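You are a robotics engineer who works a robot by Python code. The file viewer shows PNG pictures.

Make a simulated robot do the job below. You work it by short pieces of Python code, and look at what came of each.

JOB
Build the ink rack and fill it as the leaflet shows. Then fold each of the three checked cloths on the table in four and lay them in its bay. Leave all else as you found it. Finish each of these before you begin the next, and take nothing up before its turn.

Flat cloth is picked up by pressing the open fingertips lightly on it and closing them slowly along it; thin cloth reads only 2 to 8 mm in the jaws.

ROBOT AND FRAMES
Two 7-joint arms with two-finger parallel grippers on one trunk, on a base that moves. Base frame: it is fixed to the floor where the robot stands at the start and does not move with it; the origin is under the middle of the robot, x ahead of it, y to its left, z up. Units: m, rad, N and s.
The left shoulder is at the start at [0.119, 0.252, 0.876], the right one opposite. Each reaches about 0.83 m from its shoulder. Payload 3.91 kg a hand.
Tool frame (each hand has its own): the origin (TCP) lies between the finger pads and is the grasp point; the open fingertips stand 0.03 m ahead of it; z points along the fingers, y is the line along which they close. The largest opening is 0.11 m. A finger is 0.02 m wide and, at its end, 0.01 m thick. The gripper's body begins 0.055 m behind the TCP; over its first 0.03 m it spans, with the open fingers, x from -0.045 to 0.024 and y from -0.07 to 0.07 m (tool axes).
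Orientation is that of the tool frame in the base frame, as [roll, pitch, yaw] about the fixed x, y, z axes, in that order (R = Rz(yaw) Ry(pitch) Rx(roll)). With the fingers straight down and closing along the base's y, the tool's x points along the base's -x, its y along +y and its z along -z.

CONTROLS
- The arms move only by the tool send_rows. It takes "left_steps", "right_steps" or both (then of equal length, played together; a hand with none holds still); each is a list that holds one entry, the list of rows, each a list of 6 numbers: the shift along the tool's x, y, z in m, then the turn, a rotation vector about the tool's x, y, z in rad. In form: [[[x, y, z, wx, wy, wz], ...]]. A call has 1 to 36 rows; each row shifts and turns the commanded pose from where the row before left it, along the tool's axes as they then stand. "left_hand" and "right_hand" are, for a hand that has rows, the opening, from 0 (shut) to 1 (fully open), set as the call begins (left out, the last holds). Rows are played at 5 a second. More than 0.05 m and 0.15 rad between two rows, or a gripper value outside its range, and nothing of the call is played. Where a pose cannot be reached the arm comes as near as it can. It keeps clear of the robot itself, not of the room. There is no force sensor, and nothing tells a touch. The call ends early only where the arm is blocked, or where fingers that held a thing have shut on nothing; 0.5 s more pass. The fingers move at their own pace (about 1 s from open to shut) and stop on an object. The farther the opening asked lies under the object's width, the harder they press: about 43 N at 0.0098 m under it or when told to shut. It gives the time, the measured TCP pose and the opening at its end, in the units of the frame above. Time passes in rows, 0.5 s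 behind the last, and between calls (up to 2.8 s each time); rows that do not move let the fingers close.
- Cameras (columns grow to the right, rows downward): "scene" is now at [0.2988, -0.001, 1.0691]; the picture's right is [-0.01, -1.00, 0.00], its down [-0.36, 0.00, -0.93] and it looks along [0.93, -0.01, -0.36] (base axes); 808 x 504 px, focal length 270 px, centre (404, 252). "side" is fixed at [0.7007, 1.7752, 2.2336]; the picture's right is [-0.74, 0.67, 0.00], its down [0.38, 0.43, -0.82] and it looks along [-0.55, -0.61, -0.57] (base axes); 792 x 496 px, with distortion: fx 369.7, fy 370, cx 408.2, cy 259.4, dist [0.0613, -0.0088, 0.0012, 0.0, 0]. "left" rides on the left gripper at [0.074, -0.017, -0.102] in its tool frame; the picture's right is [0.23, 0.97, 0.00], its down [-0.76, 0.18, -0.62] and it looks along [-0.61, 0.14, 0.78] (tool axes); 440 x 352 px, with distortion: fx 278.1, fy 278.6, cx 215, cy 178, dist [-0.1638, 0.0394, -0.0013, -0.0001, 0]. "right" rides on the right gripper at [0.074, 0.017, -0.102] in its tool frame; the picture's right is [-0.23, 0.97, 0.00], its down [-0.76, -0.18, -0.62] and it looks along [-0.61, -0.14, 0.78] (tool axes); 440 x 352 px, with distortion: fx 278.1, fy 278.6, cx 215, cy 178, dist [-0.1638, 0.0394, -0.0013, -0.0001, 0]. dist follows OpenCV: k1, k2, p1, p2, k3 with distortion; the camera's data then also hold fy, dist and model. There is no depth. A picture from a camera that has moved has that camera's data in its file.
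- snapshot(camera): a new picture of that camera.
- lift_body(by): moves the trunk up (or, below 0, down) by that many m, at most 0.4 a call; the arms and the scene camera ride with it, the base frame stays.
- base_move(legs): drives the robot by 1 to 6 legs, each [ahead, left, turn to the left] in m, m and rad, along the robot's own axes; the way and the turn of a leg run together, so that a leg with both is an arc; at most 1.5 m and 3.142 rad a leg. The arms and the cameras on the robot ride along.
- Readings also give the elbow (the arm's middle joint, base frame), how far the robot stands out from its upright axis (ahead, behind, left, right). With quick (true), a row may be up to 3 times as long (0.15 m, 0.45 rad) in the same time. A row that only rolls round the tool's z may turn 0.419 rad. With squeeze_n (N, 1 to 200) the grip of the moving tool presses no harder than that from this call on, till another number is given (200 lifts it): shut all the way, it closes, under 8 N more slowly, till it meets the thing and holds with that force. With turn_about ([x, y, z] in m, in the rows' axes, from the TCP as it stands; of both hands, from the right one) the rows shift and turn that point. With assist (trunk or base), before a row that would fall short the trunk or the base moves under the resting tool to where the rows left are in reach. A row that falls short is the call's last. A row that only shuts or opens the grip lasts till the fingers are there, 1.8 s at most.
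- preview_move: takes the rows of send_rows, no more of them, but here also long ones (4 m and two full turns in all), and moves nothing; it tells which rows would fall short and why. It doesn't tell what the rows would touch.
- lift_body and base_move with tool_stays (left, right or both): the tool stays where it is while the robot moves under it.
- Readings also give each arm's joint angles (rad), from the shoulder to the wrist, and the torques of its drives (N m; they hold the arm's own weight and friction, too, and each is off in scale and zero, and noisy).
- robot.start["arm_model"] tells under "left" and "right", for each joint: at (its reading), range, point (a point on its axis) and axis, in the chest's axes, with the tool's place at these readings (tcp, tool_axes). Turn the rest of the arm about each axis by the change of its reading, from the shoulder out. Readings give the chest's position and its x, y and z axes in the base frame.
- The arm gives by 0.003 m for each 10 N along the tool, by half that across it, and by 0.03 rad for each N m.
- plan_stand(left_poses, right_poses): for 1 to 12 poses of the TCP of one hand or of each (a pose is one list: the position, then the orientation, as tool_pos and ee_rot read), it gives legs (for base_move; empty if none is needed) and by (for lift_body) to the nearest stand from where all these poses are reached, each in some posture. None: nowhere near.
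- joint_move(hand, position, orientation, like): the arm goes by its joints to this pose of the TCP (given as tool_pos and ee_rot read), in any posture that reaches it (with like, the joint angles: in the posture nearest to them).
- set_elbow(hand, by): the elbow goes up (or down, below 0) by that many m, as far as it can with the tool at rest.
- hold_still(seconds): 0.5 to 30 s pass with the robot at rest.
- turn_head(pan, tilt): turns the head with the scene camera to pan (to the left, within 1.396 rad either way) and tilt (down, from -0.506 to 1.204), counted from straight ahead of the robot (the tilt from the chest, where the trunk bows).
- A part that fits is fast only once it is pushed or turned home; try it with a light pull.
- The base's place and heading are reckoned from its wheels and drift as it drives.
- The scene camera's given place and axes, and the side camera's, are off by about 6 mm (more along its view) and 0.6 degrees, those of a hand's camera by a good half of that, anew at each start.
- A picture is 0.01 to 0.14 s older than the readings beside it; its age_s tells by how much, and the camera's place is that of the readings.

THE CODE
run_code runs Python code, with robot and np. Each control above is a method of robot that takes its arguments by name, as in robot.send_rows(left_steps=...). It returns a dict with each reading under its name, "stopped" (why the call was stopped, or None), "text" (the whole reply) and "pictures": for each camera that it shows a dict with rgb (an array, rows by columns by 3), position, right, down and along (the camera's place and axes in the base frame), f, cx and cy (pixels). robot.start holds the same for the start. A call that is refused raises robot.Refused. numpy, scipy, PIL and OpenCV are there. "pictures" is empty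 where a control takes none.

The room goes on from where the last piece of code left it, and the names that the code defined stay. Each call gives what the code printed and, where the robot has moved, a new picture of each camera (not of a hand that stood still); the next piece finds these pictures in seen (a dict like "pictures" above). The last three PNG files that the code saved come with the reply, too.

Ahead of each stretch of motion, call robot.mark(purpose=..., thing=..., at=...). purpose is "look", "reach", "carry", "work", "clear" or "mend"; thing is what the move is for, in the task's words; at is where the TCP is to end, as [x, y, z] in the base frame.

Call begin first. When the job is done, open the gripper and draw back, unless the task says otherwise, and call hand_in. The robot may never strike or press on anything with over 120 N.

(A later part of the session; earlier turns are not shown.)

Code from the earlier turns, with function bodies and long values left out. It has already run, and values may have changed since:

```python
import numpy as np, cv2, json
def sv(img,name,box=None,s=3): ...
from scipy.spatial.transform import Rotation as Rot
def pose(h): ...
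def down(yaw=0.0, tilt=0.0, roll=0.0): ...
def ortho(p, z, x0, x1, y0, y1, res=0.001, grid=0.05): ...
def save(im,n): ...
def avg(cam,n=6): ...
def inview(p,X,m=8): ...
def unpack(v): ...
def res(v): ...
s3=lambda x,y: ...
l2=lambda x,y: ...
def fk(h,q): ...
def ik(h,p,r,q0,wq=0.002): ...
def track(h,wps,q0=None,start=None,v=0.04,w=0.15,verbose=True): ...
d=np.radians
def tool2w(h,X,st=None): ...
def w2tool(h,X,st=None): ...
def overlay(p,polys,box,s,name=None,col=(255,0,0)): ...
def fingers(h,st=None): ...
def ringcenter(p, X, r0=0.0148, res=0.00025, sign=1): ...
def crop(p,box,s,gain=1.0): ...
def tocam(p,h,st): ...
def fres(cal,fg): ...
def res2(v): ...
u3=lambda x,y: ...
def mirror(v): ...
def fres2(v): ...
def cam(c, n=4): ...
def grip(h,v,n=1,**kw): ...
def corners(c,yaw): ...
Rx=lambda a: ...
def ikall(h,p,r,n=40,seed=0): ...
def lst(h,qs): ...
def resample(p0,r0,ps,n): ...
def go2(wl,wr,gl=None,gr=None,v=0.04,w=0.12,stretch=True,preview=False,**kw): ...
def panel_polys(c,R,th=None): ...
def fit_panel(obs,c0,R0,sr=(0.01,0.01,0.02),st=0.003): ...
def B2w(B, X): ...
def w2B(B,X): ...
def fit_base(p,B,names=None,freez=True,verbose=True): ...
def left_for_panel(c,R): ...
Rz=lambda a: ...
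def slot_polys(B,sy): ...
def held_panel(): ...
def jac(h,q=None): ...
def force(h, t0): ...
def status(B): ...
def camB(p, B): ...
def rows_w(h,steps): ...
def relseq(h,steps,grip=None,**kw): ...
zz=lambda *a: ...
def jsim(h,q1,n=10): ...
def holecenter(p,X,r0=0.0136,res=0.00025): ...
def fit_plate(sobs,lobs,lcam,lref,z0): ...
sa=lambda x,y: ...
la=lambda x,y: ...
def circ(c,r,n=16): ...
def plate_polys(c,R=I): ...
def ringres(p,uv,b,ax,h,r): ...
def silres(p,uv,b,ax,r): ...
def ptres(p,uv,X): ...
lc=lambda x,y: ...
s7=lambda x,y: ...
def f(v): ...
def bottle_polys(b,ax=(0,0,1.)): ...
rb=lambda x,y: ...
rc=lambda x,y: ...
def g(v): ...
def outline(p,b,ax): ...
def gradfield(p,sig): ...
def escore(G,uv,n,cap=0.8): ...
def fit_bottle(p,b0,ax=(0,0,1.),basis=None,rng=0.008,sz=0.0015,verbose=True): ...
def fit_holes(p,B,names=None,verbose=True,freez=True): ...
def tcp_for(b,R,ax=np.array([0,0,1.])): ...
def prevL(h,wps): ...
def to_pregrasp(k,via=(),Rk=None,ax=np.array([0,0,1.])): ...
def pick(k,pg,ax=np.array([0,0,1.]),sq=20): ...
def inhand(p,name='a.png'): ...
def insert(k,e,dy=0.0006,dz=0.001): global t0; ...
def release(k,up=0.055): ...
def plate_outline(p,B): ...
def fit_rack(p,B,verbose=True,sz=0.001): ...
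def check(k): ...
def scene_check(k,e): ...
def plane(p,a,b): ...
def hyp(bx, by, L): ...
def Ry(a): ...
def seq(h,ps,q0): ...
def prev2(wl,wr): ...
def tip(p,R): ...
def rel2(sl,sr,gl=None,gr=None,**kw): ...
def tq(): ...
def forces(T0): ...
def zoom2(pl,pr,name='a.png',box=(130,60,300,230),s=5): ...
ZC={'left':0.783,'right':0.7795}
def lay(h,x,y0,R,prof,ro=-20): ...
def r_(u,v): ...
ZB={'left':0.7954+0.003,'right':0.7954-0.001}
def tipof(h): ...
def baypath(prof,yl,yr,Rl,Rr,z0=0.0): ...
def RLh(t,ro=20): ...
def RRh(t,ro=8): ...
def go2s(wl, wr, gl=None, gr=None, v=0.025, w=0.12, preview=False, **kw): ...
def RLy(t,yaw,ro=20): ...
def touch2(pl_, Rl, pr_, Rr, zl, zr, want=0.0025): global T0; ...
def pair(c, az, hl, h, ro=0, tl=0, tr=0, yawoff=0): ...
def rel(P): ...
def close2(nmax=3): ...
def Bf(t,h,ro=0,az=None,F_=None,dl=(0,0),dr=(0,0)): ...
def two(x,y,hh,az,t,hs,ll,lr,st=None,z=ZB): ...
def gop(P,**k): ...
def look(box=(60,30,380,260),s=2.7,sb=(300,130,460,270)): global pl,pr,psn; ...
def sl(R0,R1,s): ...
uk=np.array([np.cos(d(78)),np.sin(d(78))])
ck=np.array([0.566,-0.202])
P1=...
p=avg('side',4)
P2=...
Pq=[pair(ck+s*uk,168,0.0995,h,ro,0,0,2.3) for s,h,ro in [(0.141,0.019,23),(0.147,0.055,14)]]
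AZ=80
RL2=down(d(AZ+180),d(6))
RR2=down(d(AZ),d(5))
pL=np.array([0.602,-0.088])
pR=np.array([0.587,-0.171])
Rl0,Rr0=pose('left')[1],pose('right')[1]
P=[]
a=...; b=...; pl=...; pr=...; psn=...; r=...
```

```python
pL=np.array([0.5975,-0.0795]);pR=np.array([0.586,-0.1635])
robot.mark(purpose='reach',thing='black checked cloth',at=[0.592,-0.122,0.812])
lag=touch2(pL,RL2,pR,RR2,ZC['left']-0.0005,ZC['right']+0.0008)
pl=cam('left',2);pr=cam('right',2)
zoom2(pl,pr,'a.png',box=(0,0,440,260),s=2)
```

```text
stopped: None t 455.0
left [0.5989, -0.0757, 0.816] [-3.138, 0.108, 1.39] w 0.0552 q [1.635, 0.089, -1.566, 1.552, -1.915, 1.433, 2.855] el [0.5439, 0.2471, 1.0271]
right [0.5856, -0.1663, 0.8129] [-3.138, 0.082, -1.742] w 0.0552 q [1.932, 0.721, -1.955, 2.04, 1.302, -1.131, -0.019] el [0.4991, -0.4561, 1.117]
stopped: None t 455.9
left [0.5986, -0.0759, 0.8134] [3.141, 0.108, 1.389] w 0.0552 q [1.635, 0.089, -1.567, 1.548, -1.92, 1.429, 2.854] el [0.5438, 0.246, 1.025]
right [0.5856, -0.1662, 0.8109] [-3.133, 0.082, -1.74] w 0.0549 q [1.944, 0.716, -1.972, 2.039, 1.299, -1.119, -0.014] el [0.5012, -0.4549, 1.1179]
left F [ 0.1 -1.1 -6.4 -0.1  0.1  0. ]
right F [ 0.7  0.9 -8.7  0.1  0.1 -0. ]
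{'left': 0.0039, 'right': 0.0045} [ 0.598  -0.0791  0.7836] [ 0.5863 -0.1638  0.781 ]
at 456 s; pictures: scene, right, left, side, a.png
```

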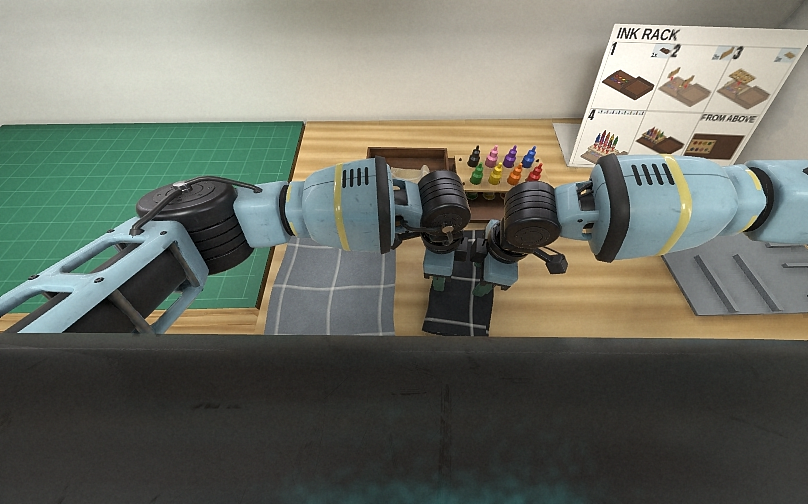

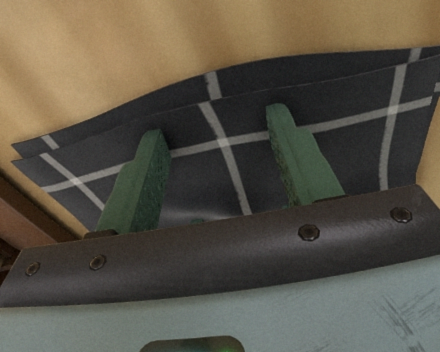

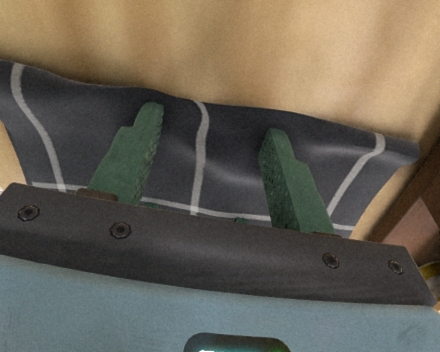

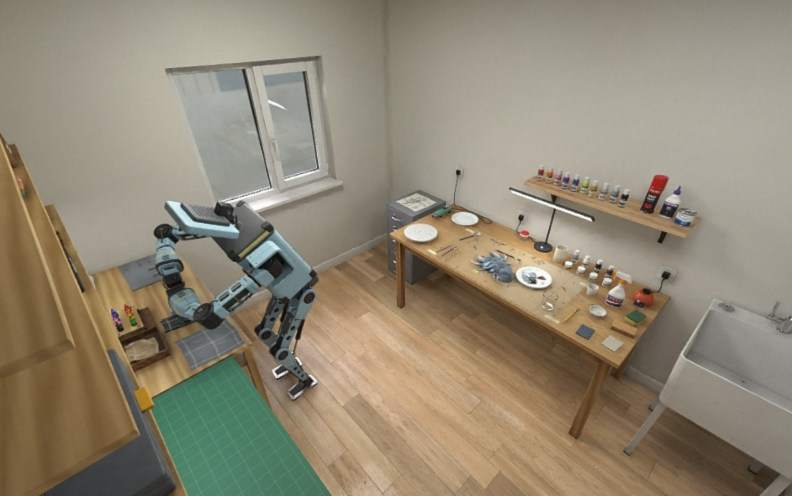

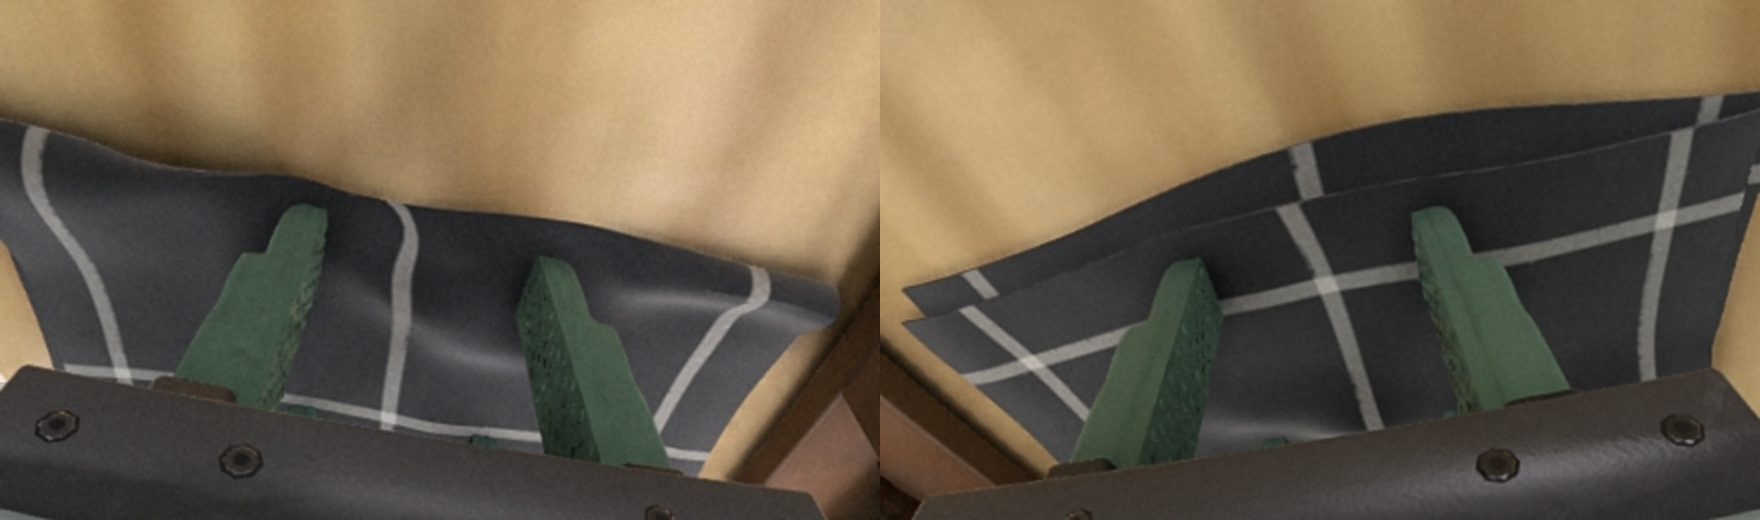

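```python
robot.mark(purpose='work',thing='black checked cloth',at=[0.592,-0.122,0.812])
r=rel2([[0,0,0]]*8,[[0,0,0]]*8,0,0,squeeze_n=7)
pl=cam('left',2);pr=cam('right',2)
zoom2(pl,pr,'a.png',box=(0,0,440,260),s=2)
```

```text
stopped: None t 461.0
left [0.5982, -0.0762, 0.8139] [3.141, 0.11, 1.388] w 0.0118 q [1.634, 0.087, -1.566, 1.55, -1.92, 1.429, 2.854] el [0.5438, 0.246, 1.025]
right [0.5861, -0.1659, 0.811] [-3.135, 0.088, -1.749] w 0.0104 q [1.939, 0.717, -1.965, 2.037, 1.3, -1.119, -0.012] el [0.5, -0.455, 1.117]
at 461 s; pictures: scene, right, left, side, a.png
```

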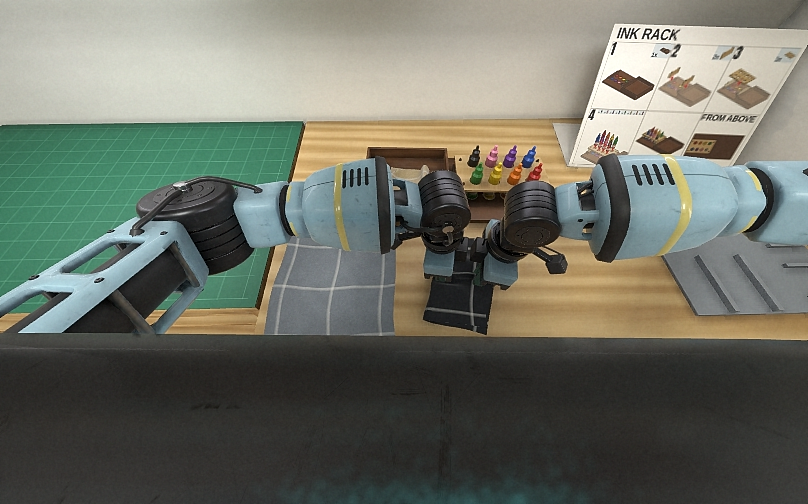

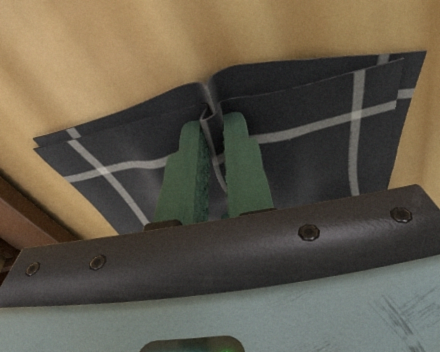

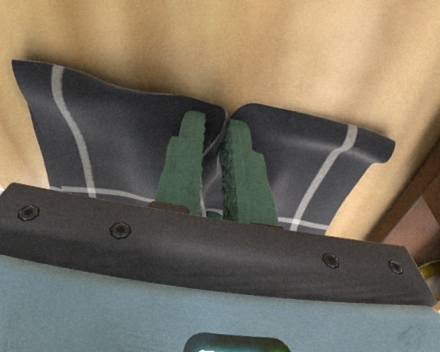

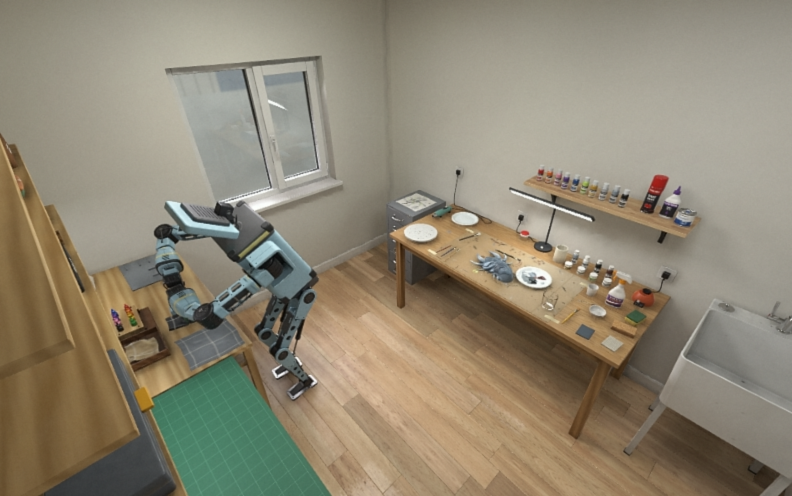

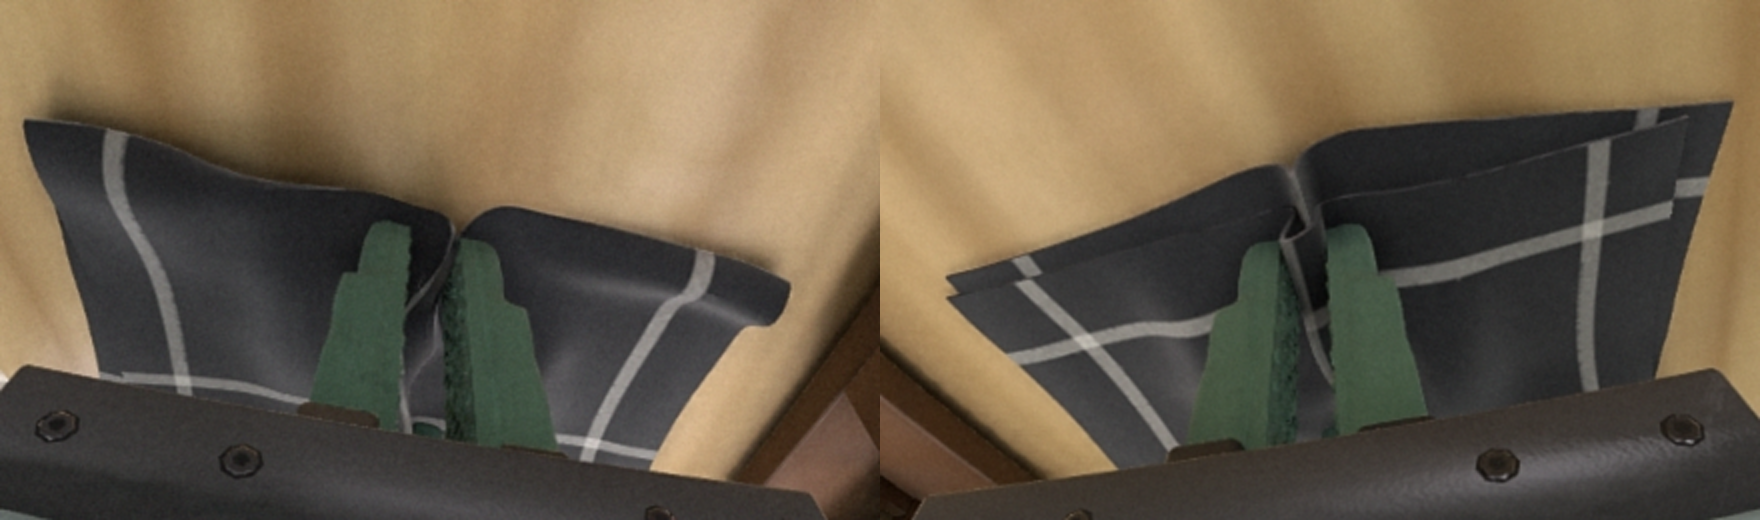

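```python
r=rel2([[0,0,0]]*2,[[0,0,0]]*2,0,0,squeeze_n=25)
pl=cam('left',4);pr=cam('right',4)
g=lambda p:dict(rgb=(255*(p['rgb']/255.)**0.6).astype('u1'))
zoom2(g(pl),g(pr),'a.png',box=(150,60,290,200),s=6)
zoom2(pl,pr,'b.png',box=(0,0,440,260),s=2)
```

```text
stopped: None t 461.6
left [0.5983, -0.0763, 0.814] [3.14, 0.108, 1.388] w 0.0067 q [1.634, 0.087, -1.567, 1.55, -1.923, 1.429, 2.854] el [0.5438, 0.246, 1.025]
right [0.5861, -0.1659, 0.811] [-3.133, 0.087, -1.747] w 0.0095 q [1.939, 0.719, -1.965, 2.04, 1.295, -1.117, -0.009] el [0.5001, -0.456, 1.117]
at 462 s; pictures: scene, left, side, a.png, b.png
```

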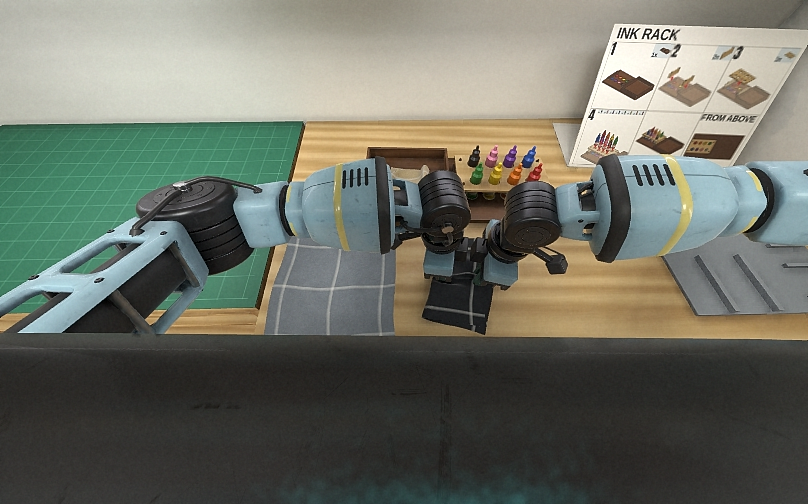

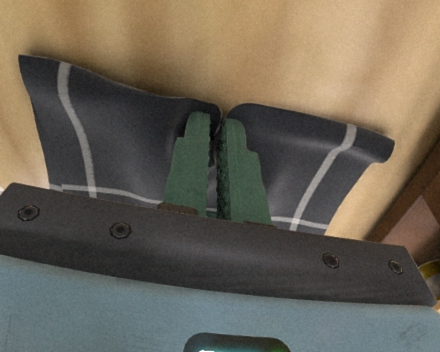

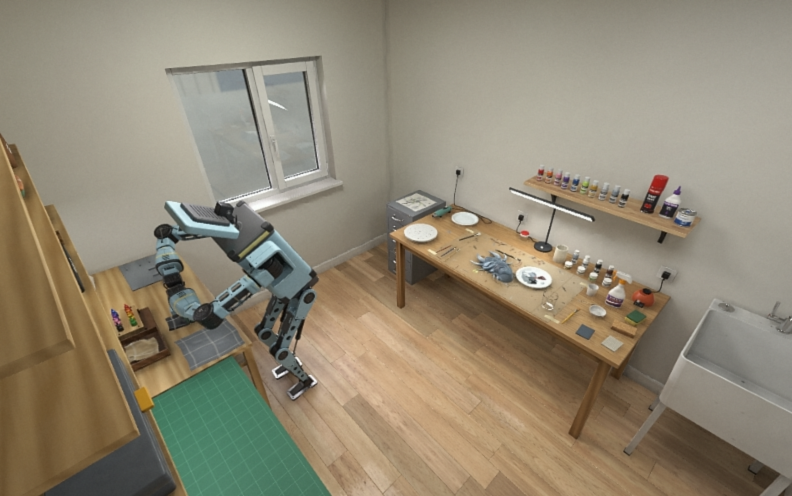

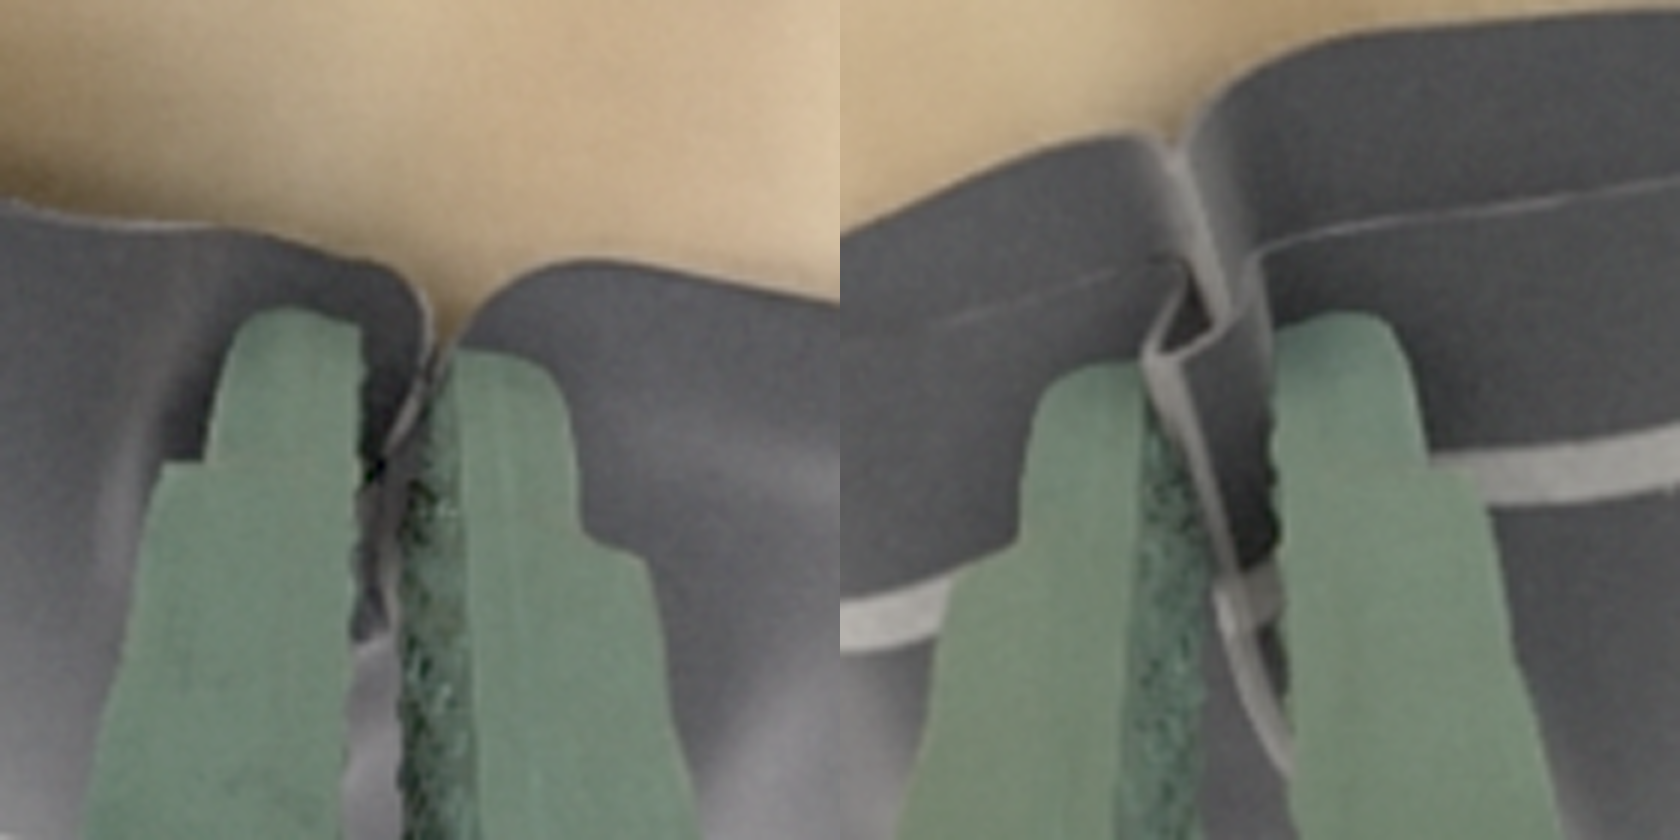

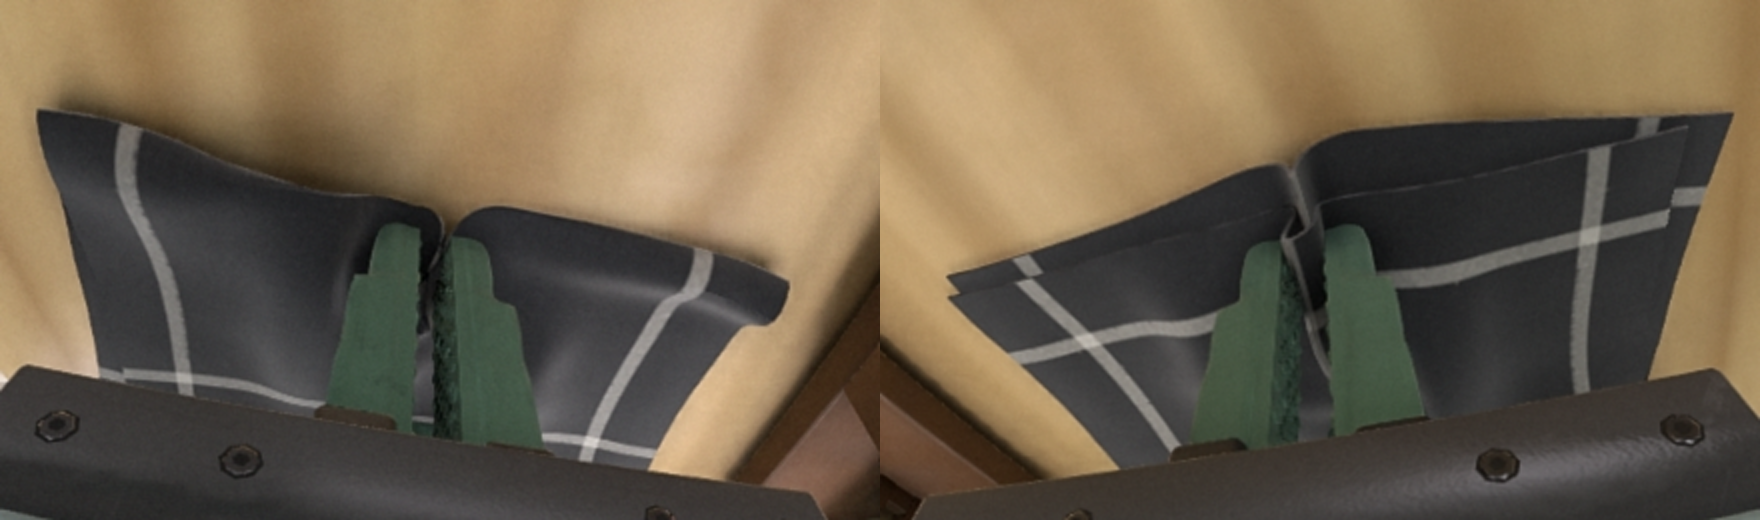

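```python
r=rel2([[0,0,0]]*2,[[0,0,0]]*2,0,0,squeeze_n=200)
pl=cam('left',4);pr=cam('right',4)
zoom2(g(pl),g(pr),'a.png',box=(150,60,290,200),s=6)
```

```text
stopped: None t 462.1
left [0.5982, -0.0763, 0.814] [3.14, 0.106, 1.385] w 0.0067 q [1.635, 0.086, -1.567, 1.55, -1.922, 1.431, 2.855] el [0.5438, 0.246, 1.025]
right [0.5854, -0.166, 0.8111] [-3.137, 0.089, -1.747] w 0.0073 q [1.939, 0.721, -1.963, 2.04, 1.3, -1.117, -0.014] el [0.5001, -0.456, 1.117]
at 462 s; pictures: scene, side, a.png
```

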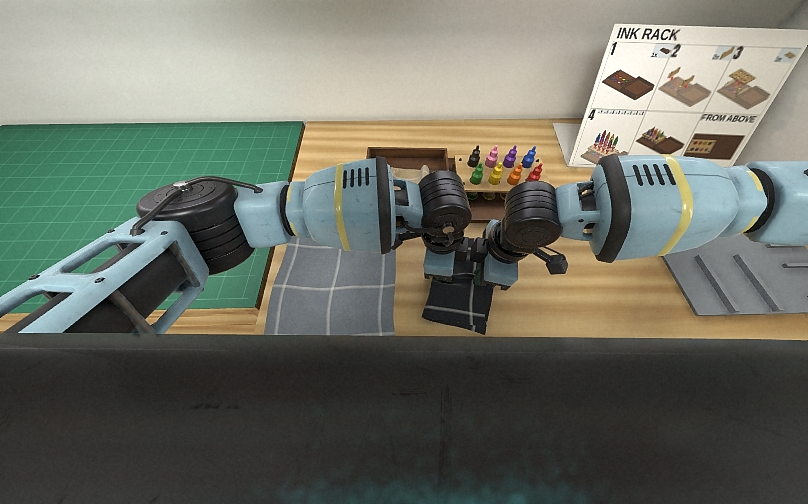

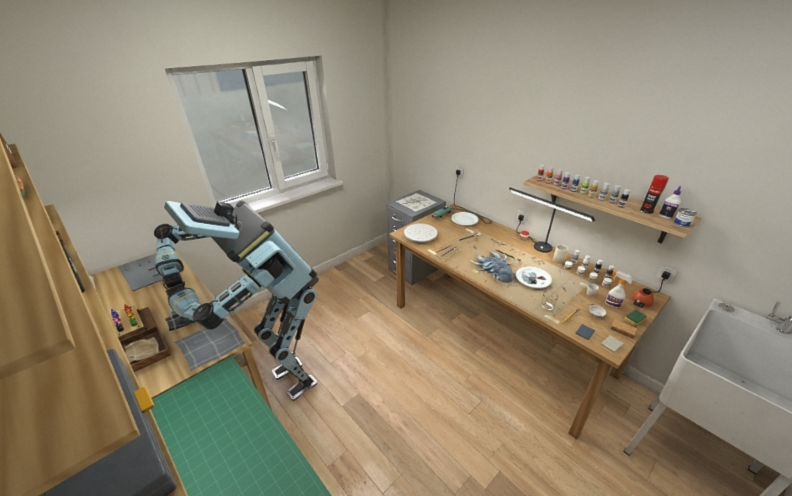

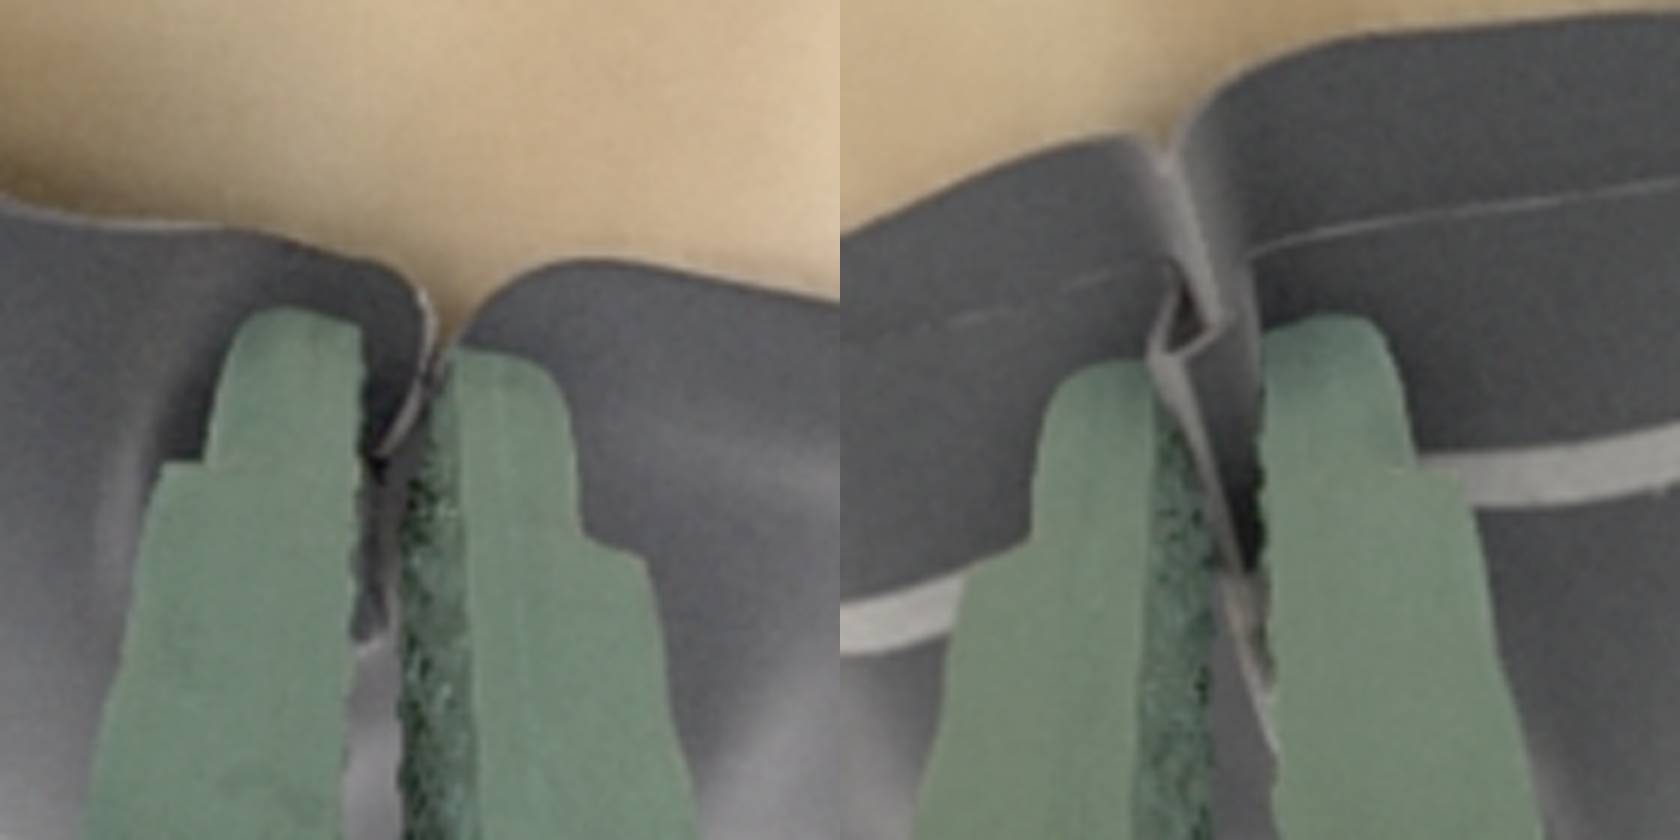

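```python
robot.mark(purpose='carry',thing='black checked cloth',at=[0.592,-0.122,0.852])
rel2([[0,0,0]]*2+[[0,0,0.006]]*2+[[0,0,0.011]]*3,[[0,0,0]]*2+[[0,0,0.006]]*2+[[0,0,0.011]]*3,0,0)
pl=cam('left',3);pr=cam('right',3)
zoom2(g(pl),g(pr),'a.png',box=(80,10,360,230),s=3.2)
```

```text
stopped: None t 463.9
left [0.5985, -0.0757, 0.8548] [3.14, 0.108, 1.394] w 0.0022 q [1.702, 0.096, -1.532, 1.606, -1.859, 1.484, 2.896] el [0.5521, 0.2489, 1.0482]
right [0.5856, -0.1658, 0.8521] [-3.142, 0.087, -1.749] w 0.0031 q [2.023, 0.744, -1.936, 2.093, 1.391, -1.169, -0.017] el [0.4969, -0.462, 1.141]
at 464 s; pictures: scene, right, left, side, a.png
```

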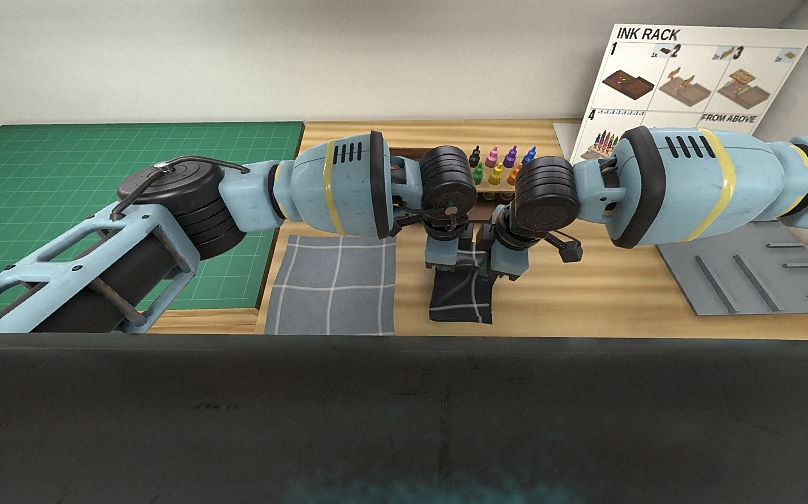

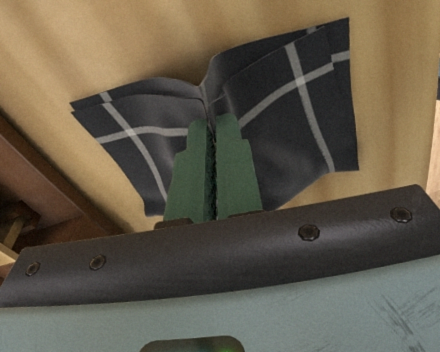

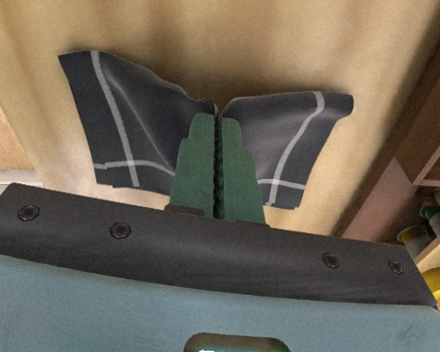

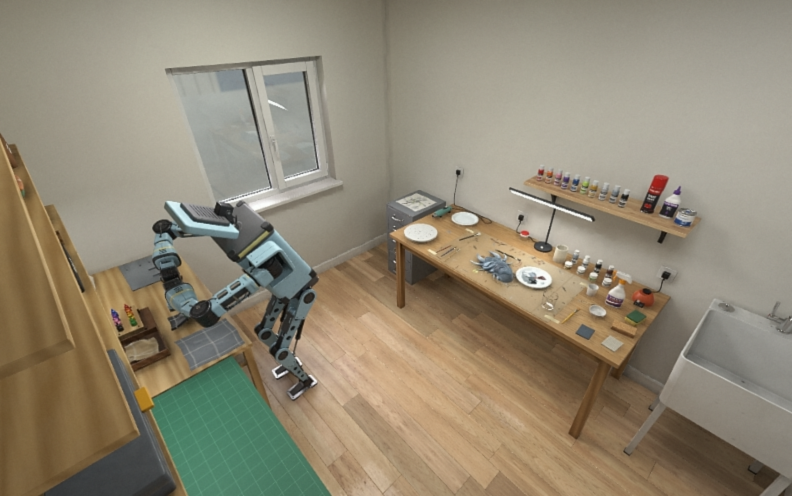

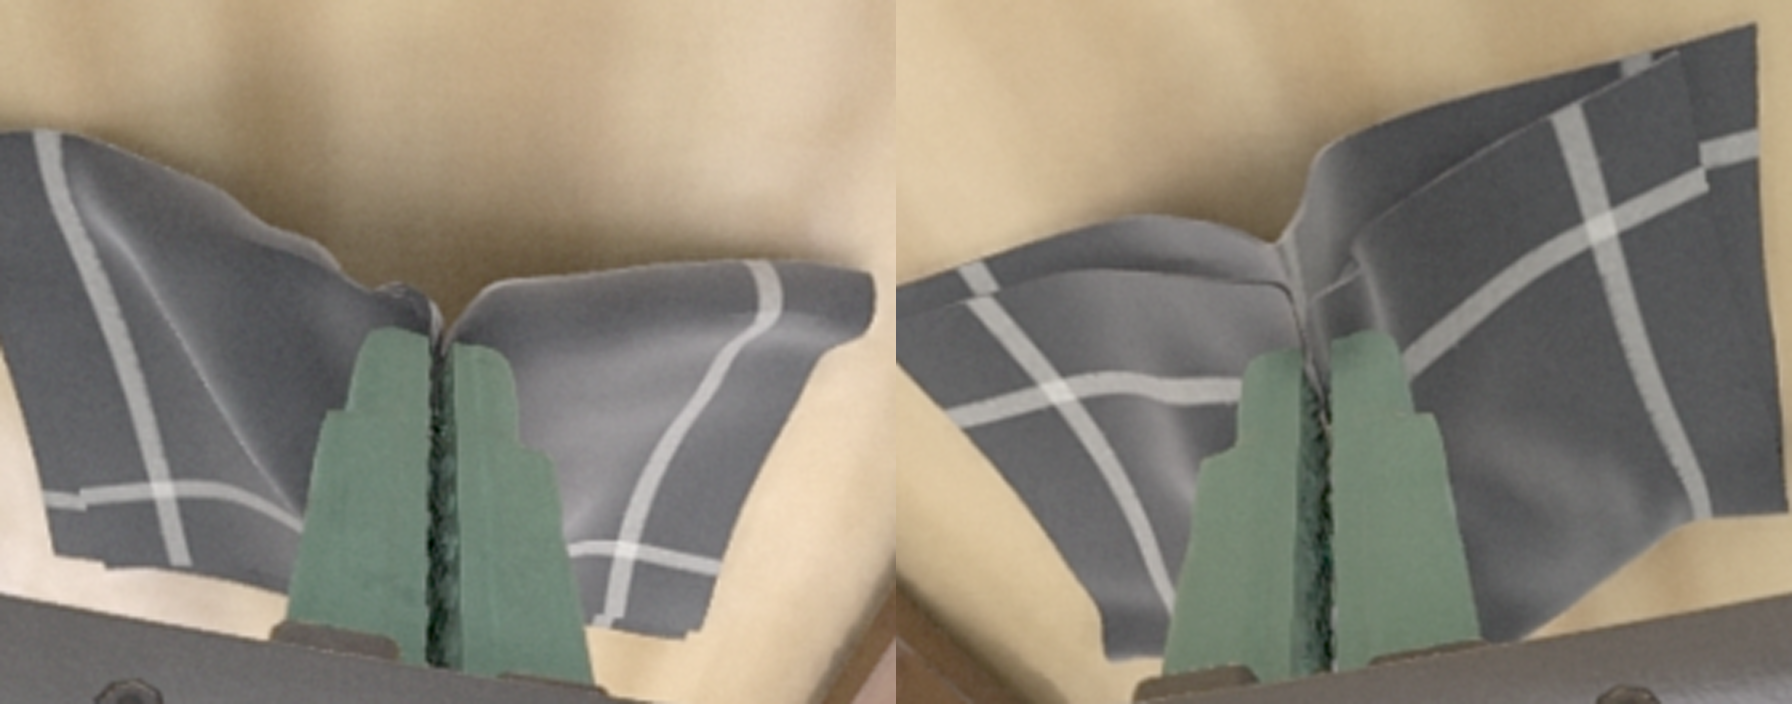

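```python
dv=tipof('left')-tipof('right');HSk=np.linalg.norm(dv[:2])/2;azk=np.degrees(np.arctan2(dv[1],dv[0]));print(HSk,azk)
def two(x,y,hh,az,t,hs,ll,lr,st=None,z=ZB,yo=0):
    e=np.array([np.cos(d(az)),np.sin(d(az)),0]);c=np.array([x,y,0.]);Rt=Rot.from_rotvec(-e*d(t))
    a=tip(c+e*hs+[0,0,z['left']+hh],Rt*down(d(az+180+yo),d(ll)));b=tip(c-e*hs+[0,0,z['right']+hh],Rt*down(d(az+yo),d(lr)))
    return (a+(st,),b+(st,)) if st else (a,b)
yo=80-azk
robot.mark(purpose='carry',thing='black checked cloth',at=[0.63,-0.09,0.975])
P=[two(0.594,-0.12,0.09,azk,0,HSk,6,5,yo=yo),two(0.63,-0.09,0.155,azk,5,HSk,6,5,yo=yo)]
r=gop(P,v=0.024,squeeze_n=28)
pl=cam('left',3);pr=cam('right',3);psn=cam('scene',3)
zoom2(g(pl),g(pr),'a.png',box=(90,10,350,240),s=3.3)
sv(g(psn)['rgb'],'b.png',box=(390,170,530,300),s=8)
```

```text
0.04259001747608564 81.95007929706183
stopped: None t 465.8
left [0.6343, -0.0448, 0.9829] [3.055, 0.1, 1.386] w 0.0025 q [1.899, 0.173, -1.37, 1.676, -1.728, 1.642, 2.866] el [0.565, 0.2749, 1.1158]
right [0.6212, -0.1334, 0.9795] [-3.056, 0.091, -1.737] w 0.0034 q [2.243, 0.665, -1.775, 2.046, 1.618, -1.339, -0.033] el [0.5081, -0.4388, 1.206]
at 466 s; pictures: scene, right, left, side, a.png, b.png
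```

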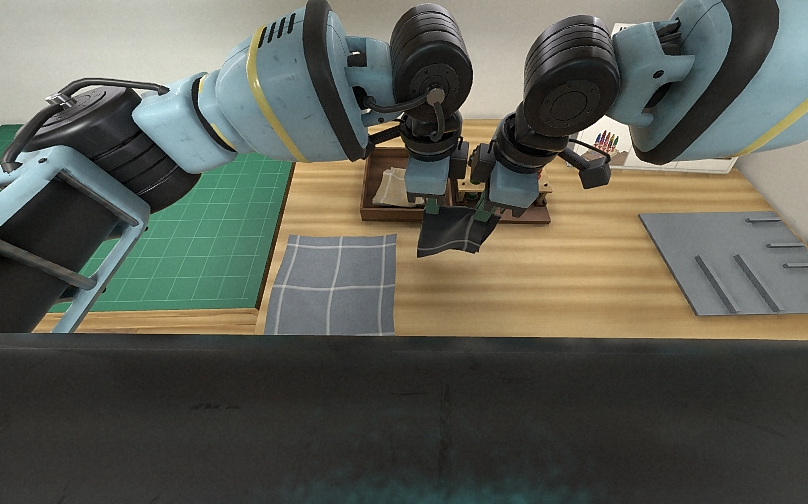

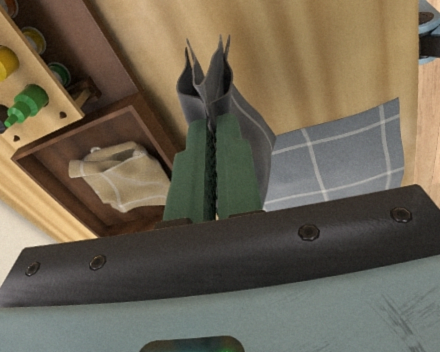

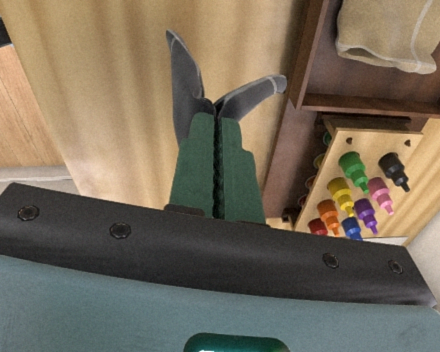

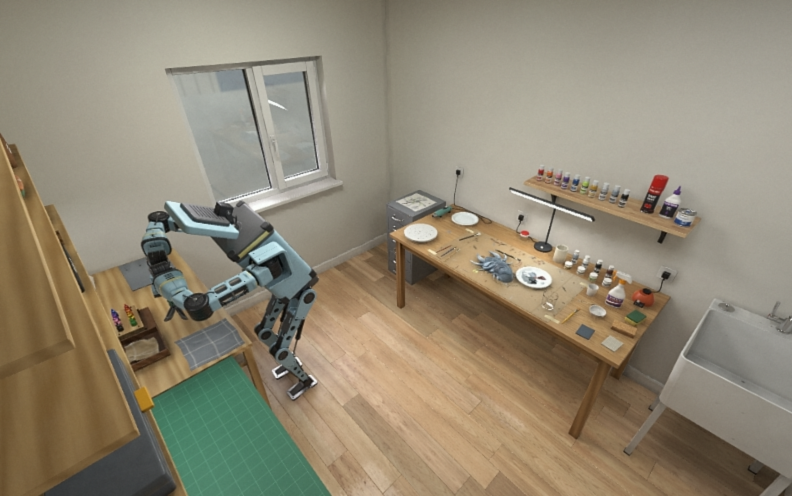

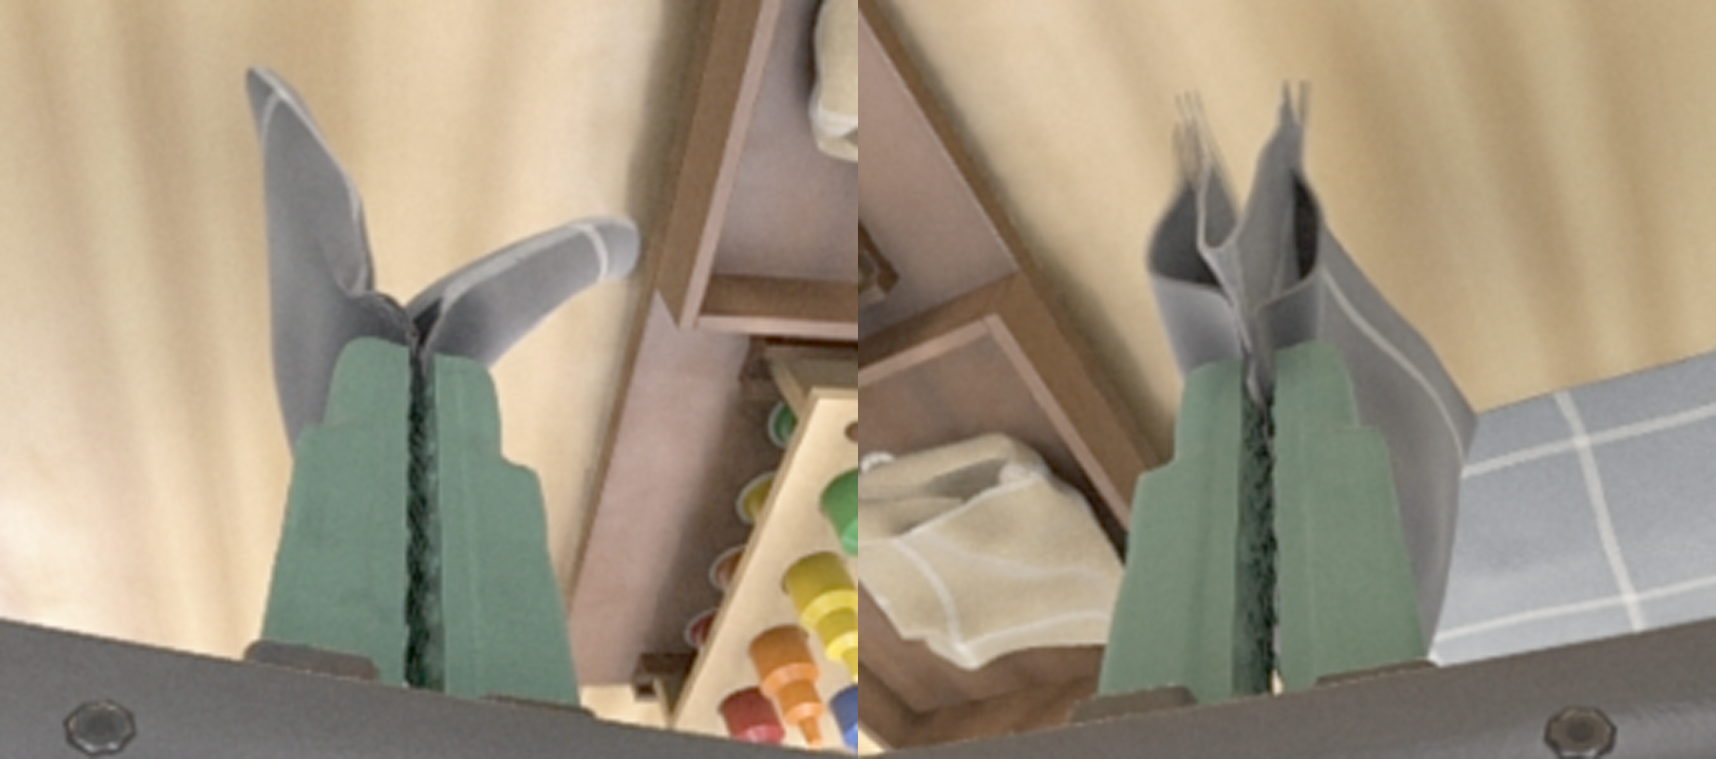

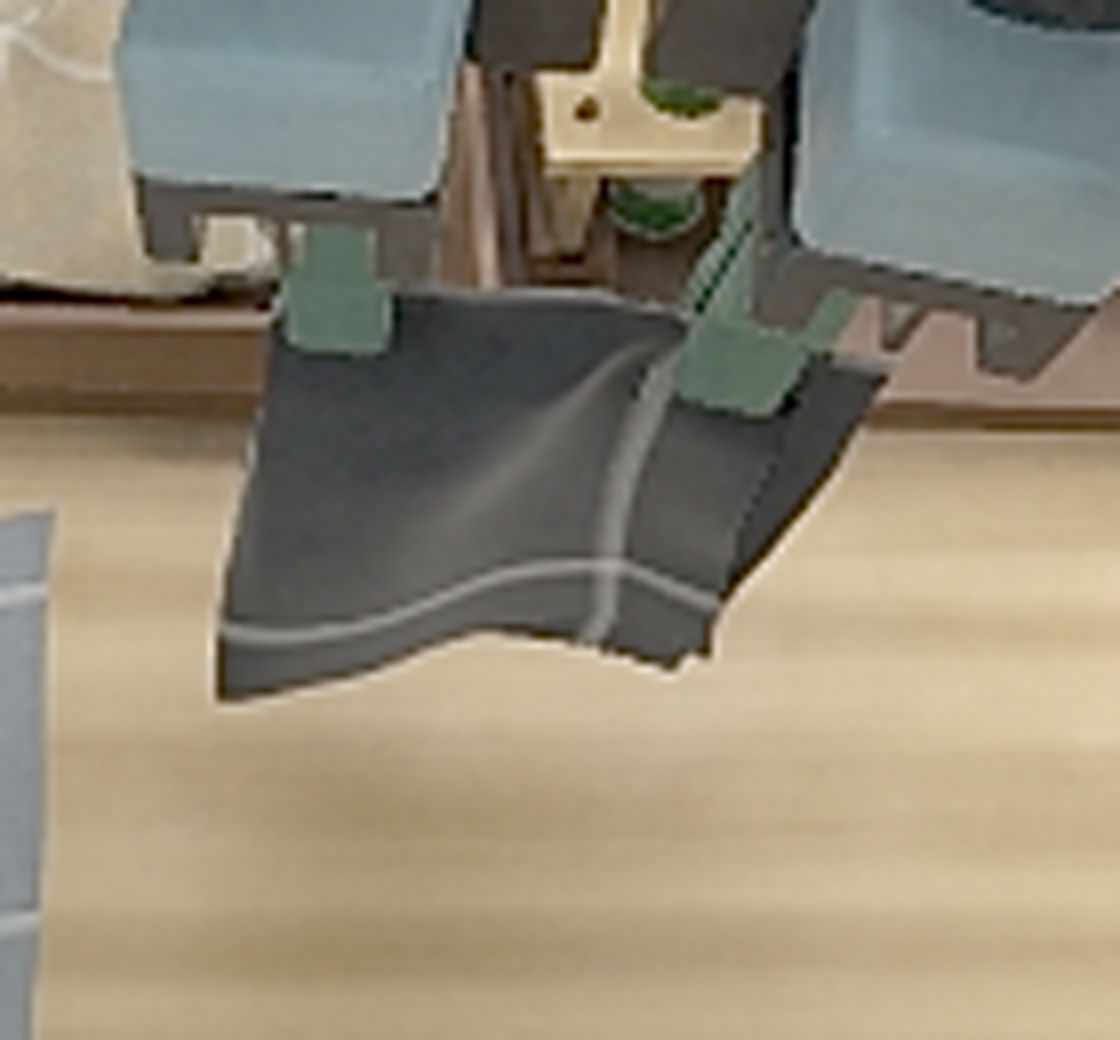

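```python
YK=0.011
carry=[(0.72,-0.025,0.172,85,18),(0.82,0.006,0.175,88,30),(0.905,YK,0.158,89,35)]
Pc=[two(x,y,h,az,t,HSk,6,5,yo=yo) for x,y,h,az,t in carry]
layp=[(0.93,0.135,35),(0.93,0.11,35),(0.89,0.10,35),(0.86,0.088,35),(0.83,0.066,34),(0.80,0.036,32)]
Pl=[two(x,YK,h,89,t,HSk,6,5,yo=yo) for x,h,t in layp]
r=gop(Pc+Pl,v=0.028,preview=True)
if 'every row' in r['text']:
    robot.mark(purpose='carry',thing='black checked cloth',at=[0.888,YK,0.979])
    r=gop(Pc,v=0.028)
    pl=cam('left',3);pr=cam('right',3);psn=cam('scene',3)
    zoom2(g(pl),g(pr),'a.png',box=(60,0,380,260),s=2.7);sv(g(psn)['rgb'],'b.png',box=(340,100,480,230),s=8)
```

```text
23 every row is in reach
stopped: None t 470.1
left [0.8893, 0.0568, 0.9809] [2.529, 0.061, 1.462] w 0.0025 q [1.908, 0.234, -1.414, 1.126, -2.131, 1.173, 2.429] el [0.563, 0.2949, 1.119]
right [0.8865, -0.0342, 0.9776] [-2.522, 0.086, -1.567] w 0.0034 q [2.108, 0.127, -1.812, 1.065, 1.251, -1.009, -0.449] el [0.5661, -0.27, 1.1731]
at 470 s; pictures: scene, right, left, side, a.png, b.png
```

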